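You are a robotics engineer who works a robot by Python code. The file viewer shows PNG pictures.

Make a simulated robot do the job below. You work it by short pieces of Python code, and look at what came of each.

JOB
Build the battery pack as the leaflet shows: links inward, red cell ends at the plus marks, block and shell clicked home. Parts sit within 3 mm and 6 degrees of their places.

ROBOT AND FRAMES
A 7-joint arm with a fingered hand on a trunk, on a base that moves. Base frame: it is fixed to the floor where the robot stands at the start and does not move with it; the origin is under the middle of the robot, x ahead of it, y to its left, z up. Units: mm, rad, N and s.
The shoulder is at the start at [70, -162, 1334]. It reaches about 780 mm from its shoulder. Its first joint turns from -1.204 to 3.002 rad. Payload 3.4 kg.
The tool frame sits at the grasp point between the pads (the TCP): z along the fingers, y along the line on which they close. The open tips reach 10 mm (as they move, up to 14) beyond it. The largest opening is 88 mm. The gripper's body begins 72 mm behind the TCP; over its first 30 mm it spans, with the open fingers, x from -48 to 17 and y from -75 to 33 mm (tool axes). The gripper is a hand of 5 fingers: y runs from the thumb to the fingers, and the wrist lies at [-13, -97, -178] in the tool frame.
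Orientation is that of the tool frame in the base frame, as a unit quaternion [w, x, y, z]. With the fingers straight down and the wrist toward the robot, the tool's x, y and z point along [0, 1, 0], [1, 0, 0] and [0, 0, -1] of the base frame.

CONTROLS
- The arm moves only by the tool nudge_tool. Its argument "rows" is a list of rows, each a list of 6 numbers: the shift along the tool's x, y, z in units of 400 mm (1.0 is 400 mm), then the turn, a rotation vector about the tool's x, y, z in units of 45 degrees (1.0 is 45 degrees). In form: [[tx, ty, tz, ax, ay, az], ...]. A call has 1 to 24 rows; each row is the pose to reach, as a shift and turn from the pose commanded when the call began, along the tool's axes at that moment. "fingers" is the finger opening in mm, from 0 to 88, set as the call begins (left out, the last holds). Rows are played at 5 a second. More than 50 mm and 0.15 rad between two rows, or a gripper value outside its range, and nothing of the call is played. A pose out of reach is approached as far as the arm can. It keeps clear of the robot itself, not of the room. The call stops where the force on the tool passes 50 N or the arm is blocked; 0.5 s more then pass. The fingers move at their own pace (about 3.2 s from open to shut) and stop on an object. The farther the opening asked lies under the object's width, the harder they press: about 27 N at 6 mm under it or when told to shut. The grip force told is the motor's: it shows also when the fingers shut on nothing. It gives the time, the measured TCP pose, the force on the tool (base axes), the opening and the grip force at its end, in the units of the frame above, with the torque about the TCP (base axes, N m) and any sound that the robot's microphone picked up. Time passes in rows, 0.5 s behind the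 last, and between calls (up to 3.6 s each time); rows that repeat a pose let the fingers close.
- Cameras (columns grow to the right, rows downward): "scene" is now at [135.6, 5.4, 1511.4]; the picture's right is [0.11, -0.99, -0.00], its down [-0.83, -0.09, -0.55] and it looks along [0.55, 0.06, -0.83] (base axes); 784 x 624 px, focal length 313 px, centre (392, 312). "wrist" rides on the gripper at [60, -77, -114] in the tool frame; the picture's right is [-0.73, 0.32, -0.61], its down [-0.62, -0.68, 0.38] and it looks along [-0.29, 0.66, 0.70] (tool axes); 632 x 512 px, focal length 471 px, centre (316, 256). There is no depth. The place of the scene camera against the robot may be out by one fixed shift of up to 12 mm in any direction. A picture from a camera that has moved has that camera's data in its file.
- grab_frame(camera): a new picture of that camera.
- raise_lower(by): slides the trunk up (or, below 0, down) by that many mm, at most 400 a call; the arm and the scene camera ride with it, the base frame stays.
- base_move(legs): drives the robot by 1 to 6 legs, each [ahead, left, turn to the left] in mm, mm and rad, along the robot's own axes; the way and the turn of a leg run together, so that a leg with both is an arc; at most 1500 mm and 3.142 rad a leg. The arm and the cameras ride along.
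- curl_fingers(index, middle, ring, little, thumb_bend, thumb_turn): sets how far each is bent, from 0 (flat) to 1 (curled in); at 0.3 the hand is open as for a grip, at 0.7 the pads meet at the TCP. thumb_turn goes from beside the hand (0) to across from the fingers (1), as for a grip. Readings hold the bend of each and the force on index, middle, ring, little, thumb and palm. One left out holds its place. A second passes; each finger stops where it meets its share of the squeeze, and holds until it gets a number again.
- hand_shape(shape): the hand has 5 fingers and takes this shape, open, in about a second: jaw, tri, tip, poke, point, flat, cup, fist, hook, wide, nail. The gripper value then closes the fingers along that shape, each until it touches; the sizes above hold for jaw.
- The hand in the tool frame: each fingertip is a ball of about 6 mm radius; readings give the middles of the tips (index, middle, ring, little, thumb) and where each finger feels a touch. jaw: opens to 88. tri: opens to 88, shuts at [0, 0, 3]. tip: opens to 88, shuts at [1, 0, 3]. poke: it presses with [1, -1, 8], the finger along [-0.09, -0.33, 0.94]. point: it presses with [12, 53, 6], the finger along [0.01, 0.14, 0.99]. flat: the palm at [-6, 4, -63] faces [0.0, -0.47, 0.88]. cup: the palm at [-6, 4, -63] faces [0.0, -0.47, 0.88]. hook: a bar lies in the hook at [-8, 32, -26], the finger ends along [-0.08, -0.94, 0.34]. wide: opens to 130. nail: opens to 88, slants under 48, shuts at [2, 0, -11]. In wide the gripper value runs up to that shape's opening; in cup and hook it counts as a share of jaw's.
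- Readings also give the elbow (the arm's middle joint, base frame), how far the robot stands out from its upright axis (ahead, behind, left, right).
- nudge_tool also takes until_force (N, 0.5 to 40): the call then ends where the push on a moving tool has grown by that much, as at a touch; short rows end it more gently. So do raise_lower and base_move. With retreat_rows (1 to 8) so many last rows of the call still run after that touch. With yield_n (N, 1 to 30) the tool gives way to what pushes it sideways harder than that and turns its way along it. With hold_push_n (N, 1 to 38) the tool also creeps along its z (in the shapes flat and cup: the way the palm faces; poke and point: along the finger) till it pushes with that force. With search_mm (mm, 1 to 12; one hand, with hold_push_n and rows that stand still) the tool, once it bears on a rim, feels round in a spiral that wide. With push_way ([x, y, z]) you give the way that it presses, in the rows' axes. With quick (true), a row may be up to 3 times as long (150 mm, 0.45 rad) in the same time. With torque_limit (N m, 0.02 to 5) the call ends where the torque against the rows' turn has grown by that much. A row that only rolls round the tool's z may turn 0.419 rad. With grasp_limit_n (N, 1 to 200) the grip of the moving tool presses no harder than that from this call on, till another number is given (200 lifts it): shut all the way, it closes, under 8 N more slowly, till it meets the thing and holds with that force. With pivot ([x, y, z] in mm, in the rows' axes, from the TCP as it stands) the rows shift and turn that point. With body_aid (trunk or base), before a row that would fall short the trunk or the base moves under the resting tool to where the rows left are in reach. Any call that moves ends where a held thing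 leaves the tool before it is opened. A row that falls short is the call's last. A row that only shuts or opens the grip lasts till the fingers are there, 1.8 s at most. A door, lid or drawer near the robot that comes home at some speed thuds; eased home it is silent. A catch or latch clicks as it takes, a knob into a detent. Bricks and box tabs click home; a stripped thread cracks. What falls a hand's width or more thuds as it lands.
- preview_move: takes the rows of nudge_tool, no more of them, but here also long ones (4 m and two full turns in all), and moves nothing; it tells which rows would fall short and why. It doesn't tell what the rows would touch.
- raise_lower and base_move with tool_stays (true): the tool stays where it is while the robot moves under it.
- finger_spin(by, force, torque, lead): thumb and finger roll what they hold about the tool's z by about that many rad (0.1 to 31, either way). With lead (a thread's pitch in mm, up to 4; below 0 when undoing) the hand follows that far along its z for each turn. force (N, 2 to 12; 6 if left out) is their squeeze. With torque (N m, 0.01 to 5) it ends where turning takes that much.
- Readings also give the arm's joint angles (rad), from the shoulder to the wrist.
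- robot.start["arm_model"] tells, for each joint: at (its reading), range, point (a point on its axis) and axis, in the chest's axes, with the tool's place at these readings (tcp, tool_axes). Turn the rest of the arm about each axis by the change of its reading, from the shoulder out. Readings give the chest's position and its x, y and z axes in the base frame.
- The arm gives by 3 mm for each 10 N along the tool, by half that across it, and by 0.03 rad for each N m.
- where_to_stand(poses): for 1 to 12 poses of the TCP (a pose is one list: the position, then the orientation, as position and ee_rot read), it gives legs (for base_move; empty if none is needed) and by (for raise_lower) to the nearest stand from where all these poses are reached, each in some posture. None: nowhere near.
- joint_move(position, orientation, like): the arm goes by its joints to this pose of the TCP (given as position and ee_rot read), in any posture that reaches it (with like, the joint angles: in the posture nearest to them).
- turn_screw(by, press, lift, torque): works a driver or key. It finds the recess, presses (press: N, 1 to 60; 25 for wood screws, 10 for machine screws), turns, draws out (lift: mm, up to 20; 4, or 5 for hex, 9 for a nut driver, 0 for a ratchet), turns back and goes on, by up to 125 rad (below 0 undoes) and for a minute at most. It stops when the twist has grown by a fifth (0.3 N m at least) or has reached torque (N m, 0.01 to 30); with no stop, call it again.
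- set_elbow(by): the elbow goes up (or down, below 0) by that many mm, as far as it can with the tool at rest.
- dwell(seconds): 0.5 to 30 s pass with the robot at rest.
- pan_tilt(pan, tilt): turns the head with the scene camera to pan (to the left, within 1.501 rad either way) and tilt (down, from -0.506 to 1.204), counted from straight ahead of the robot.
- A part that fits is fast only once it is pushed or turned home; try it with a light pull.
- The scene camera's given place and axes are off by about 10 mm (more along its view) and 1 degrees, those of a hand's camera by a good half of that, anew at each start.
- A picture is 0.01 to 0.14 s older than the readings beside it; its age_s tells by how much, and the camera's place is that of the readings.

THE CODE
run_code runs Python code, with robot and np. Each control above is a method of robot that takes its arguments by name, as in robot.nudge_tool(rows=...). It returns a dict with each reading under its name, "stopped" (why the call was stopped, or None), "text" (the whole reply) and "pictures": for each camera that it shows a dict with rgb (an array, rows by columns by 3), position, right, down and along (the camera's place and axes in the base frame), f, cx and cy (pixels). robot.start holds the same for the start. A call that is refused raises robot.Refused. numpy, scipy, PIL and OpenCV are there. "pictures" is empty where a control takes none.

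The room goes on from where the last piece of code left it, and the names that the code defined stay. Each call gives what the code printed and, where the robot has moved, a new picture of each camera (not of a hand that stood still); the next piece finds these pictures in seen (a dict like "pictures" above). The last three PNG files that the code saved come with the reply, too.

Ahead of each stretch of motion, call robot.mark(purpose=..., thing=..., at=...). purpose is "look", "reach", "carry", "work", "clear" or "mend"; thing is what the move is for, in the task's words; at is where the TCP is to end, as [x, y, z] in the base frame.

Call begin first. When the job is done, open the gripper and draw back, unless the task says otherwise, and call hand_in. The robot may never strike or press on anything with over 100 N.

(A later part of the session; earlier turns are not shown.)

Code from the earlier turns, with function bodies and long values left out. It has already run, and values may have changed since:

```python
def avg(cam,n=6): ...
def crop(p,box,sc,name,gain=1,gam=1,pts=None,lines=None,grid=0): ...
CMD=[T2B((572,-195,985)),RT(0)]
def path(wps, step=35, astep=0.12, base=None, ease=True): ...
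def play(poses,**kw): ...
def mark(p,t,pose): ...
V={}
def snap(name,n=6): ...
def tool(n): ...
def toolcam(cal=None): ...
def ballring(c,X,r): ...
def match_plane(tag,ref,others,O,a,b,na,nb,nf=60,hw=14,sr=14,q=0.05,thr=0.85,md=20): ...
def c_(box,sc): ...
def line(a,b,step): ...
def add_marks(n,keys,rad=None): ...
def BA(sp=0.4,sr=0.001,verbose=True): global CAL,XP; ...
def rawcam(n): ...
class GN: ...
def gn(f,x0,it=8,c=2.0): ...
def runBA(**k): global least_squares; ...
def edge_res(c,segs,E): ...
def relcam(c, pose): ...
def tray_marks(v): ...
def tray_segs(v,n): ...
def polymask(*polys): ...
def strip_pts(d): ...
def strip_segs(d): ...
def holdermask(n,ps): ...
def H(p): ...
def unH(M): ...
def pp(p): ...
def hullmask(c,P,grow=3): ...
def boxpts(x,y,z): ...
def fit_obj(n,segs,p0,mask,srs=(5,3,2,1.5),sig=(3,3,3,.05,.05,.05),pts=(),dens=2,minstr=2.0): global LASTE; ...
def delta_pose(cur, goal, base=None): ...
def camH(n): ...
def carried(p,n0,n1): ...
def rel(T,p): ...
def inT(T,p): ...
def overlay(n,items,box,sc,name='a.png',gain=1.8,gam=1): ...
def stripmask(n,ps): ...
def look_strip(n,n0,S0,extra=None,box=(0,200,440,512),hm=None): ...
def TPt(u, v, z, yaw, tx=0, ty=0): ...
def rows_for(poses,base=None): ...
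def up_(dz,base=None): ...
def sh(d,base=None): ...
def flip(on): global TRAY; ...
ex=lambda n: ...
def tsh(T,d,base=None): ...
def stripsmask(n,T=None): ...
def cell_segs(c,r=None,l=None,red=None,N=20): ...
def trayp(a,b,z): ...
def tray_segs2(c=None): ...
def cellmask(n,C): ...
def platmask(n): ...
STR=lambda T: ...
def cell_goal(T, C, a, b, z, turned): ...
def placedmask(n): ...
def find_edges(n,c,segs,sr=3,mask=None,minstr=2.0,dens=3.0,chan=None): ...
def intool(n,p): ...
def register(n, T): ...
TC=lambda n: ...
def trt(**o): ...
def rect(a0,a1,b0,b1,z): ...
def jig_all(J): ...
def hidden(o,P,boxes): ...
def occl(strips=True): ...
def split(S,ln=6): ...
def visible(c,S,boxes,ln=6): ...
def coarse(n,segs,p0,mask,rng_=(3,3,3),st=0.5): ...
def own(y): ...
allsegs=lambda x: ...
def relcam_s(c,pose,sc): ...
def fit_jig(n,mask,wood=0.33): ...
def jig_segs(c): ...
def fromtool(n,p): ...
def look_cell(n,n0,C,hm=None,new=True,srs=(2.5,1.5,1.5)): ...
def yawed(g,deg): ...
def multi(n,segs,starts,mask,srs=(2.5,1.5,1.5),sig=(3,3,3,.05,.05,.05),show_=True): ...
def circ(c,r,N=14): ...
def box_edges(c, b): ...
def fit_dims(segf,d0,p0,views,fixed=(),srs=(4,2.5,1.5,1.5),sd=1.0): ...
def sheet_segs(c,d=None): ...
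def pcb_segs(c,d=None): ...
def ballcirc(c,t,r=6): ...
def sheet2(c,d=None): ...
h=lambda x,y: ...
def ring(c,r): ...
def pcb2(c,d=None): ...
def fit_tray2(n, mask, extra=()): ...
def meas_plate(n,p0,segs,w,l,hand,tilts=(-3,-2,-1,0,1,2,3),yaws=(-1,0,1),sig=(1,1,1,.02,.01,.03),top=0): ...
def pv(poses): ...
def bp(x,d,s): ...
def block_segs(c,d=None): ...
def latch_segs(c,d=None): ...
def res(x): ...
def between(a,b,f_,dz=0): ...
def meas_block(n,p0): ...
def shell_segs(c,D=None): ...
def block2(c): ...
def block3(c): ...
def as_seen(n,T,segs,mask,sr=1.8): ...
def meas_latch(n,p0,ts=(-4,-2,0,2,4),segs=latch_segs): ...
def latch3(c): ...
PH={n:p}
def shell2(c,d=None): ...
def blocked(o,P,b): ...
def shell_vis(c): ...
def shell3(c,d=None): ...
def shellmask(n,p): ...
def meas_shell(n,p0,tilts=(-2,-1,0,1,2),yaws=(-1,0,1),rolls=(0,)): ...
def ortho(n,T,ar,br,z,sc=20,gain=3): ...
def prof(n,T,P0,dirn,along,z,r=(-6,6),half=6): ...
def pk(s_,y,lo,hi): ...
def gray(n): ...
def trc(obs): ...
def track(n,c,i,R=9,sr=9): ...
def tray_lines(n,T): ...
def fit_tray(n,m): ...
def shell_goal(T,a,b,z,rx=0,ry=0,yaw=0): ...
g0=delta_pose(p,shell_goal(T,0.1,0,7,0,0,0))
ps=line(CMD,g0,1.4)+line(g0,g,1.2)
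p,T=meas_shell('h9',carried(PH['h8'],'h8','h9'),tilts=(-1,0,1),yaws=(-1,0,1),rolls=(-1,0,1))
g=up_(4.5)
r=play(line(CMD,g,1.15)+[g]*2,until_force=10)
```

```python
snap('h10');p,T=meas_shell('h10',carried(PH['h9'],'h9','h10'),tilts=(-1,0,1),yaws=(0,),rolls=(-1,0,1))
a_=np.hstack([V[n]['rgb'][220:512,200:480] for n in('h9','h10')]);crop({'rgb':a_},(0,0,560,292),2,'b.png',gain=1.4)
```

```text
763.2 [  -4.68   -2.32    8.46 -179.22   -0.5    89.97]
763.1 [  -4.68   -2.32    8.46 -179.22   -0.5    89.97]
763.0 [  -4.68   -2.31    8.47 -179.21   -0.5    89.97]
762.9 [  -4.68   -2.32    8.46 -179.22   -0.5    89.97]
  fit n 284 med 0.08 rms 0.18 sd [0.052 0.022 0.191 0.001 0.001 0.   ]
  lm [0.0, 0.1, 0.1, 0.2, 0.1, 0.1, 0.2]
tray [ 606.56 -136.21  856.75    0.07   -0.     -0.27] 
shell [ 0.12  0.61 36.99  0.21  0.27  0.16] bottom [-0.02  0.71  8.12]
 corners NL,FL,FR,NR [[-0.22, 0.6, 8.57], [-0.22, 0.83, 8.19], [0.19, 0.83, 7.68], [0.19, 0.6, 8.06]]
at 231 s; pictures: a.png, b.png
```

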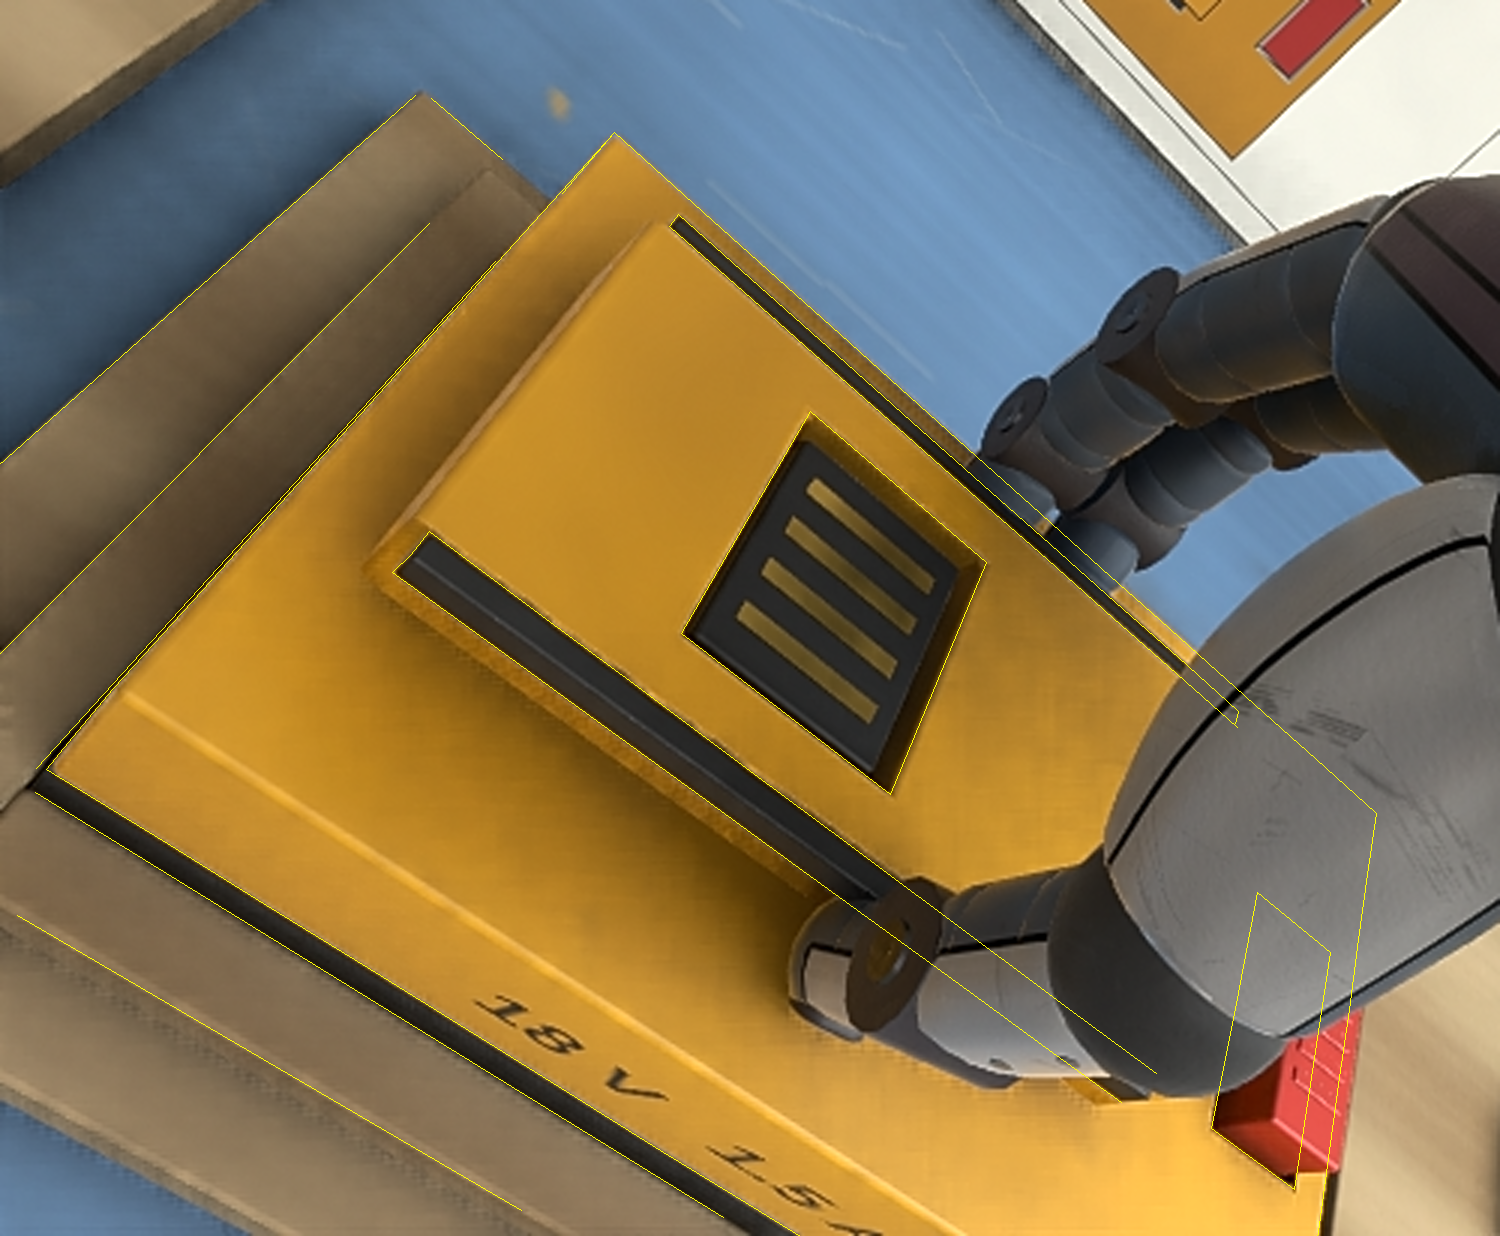

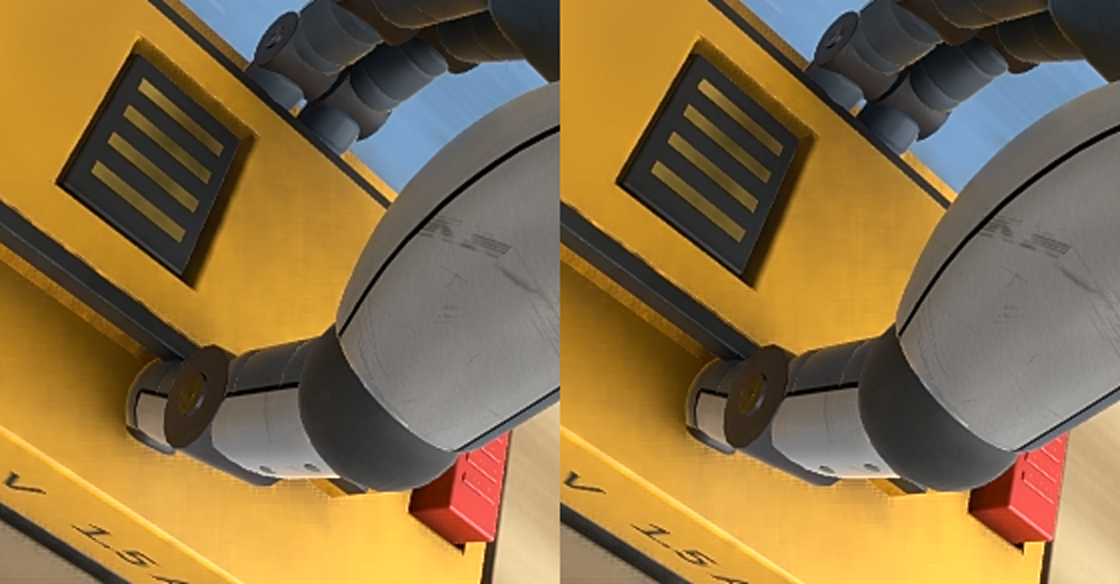

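```python
g=sh((-0.5,0,-3.2))
mark('work','yellow shell',g)
r=play(line(CMD,g,1.6))
g=sh((-45,-130,120))
ps=[tuple(CMD)]*2+[up_(0.8)]*3+path([up_(28),sh((-8,-22,70)),g],step=22,base=up_(0.8));pv(ps)
mark('clear','yellow shell',g)
r=play(ps,fingers=72,grasp_limit_n=200)
```

```text
t 231.7 stopped None | TCP [ 609.8 -138.1  902.3] cmd [ 608.8 -138.4  903.8] yaw -0.1 z [ 0.009 -0.009 -1.   ] | F [-1.2 -0.3 -1.5] M [-0.01  0.11  0.  ] | w 37.3 25.3 [13.9, 18.4, 0.0, 0.0, 28.3, 0.0]
  q [-0.03, 1.038, -0.625, 2.039, 0.22, -0.901, 0.993] tips [[7.9, 26.2, 3.1], [-6.4, 24.7, 2.8], [-21.3, -2.7, -55.2], [-31.1, -4.4, -59.3], [0.3, -29.9, 1.7]] chest [ 226.6  117.1 1334. ]
   touch [[7.8, 25.1, 1.4], [-6.6, 24.4, 2.8], None, None, [1.0, -28.8, 0.4]]
   joints allow a turn about the tool's z of [0.524, -0.698]
every row is in reach
t 236.0 stopped None | TCP [ 565.  -267.5 1022.7] cmd [ 563.8 -268.4 1023.8] yaw -0.1 z [ 0.009 -0.009 -1.   ] | F [-0.6  0.1  0.2] M [-0.02  0.01 -0.03] | w 71.5 0.0 [0.0, 0.1, 0.1, 0.0, 0.0, 0.0]
  q [-0.038, 1.878, -0.824, 2.173, 0.086, -0.377, 1.691] tips [[8.0, 41.5, 3.7], [-6.8, 41.6, 3.9], [-21.5, -6.6, -46.6], [-31.8, -7.6, -51.3], [-0.3, -43.3, 2.6]] chest [ 227.   116.8 1334. ]
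   joints allow a turn about the tool's z of [0.873, -5.411]
at 236 s; pictures: scene, wrist
```

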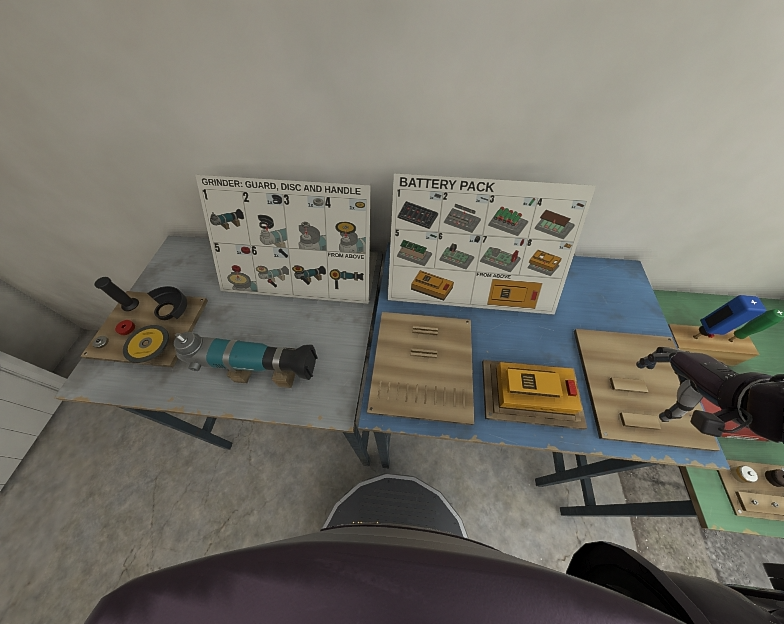

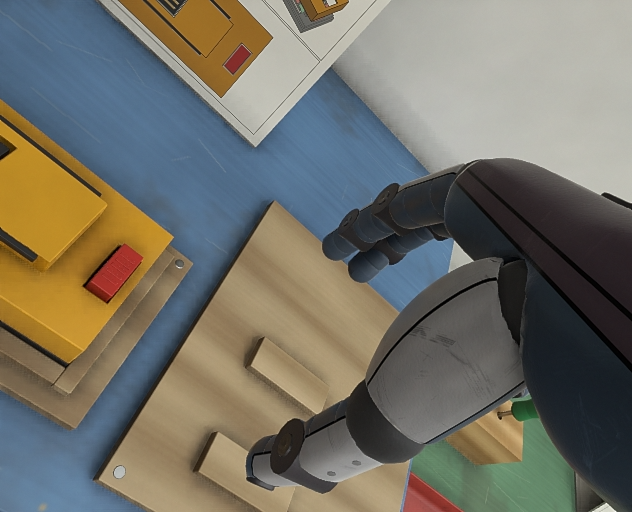

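```python
snap('end');SE=avg('scene')
crop(SE,(470,265,620,440),6,'a.png',gain=1.2)
crop(V['end'],(0,0,632,512),2,'b.png',gain=1.2)
s0=robot.start['pictures']['scene'];a_=np.vstack([np.asarray(s0['rgb'],float)[130:500],SE['rgb'][150:540]]);crop({'rgb':a_},(0,0,784,760),2,'c.png',gain=1.1)
```

```text
at 236 s; pictures: a.png, b.png, c.png
```

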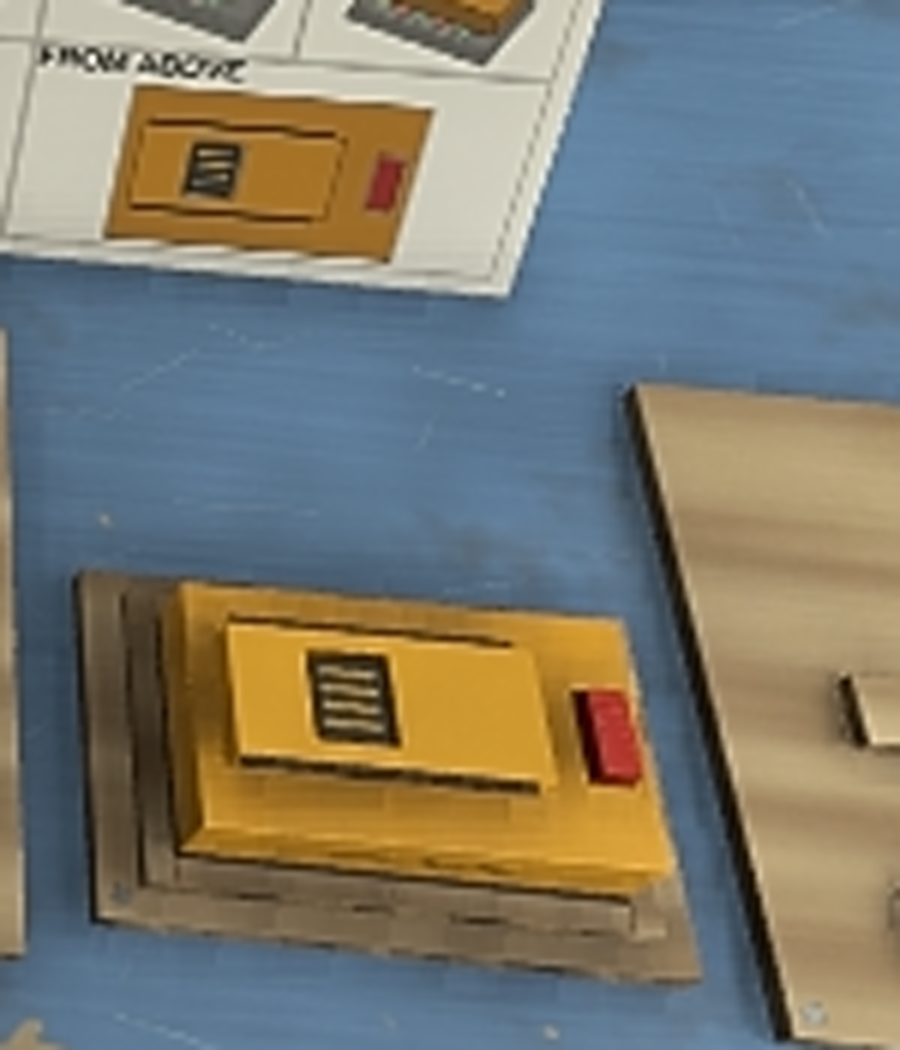

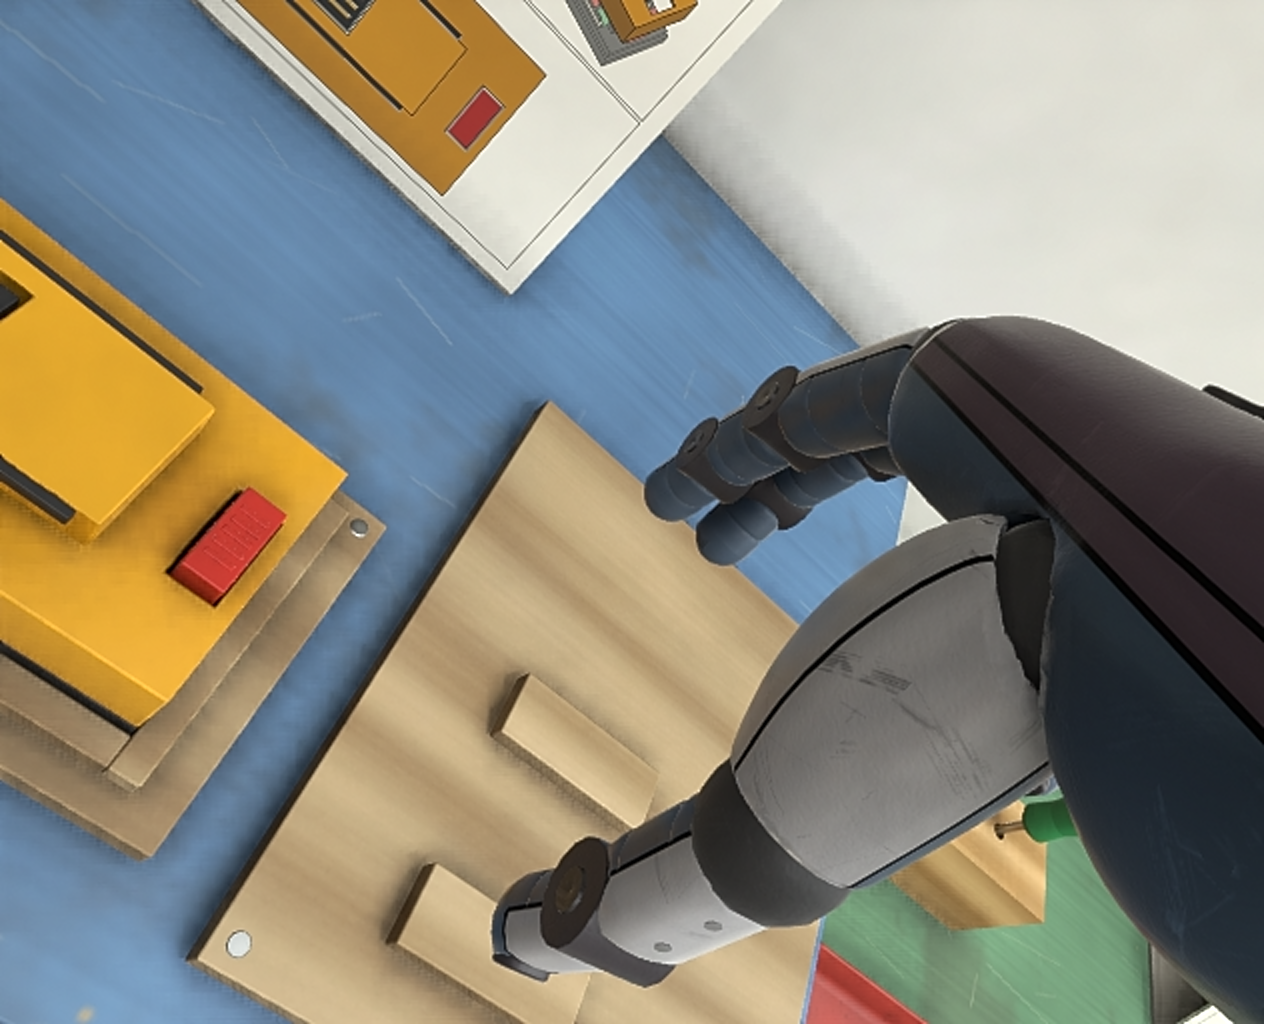

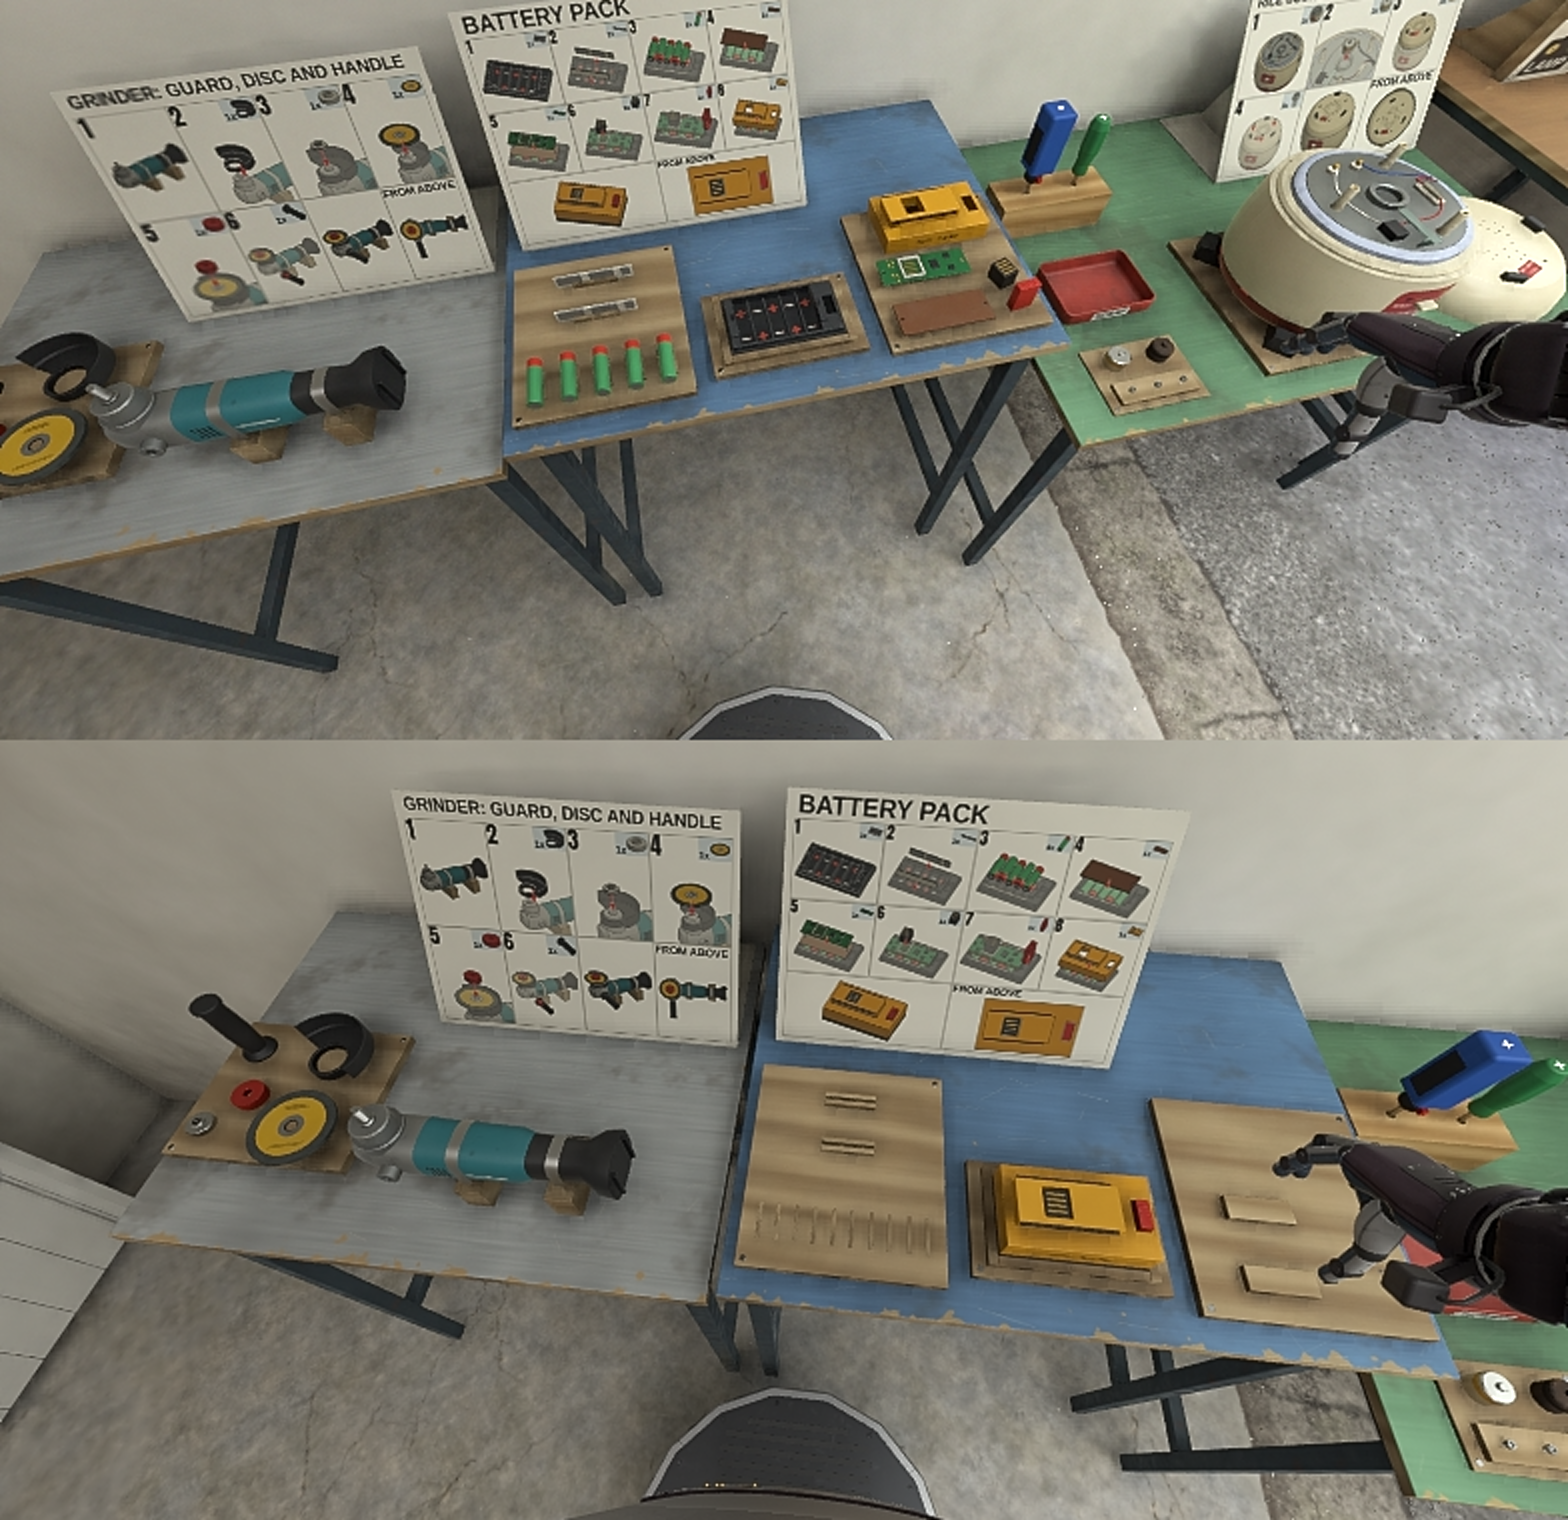

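Request:
hand_in()

```text
Handed in.
```

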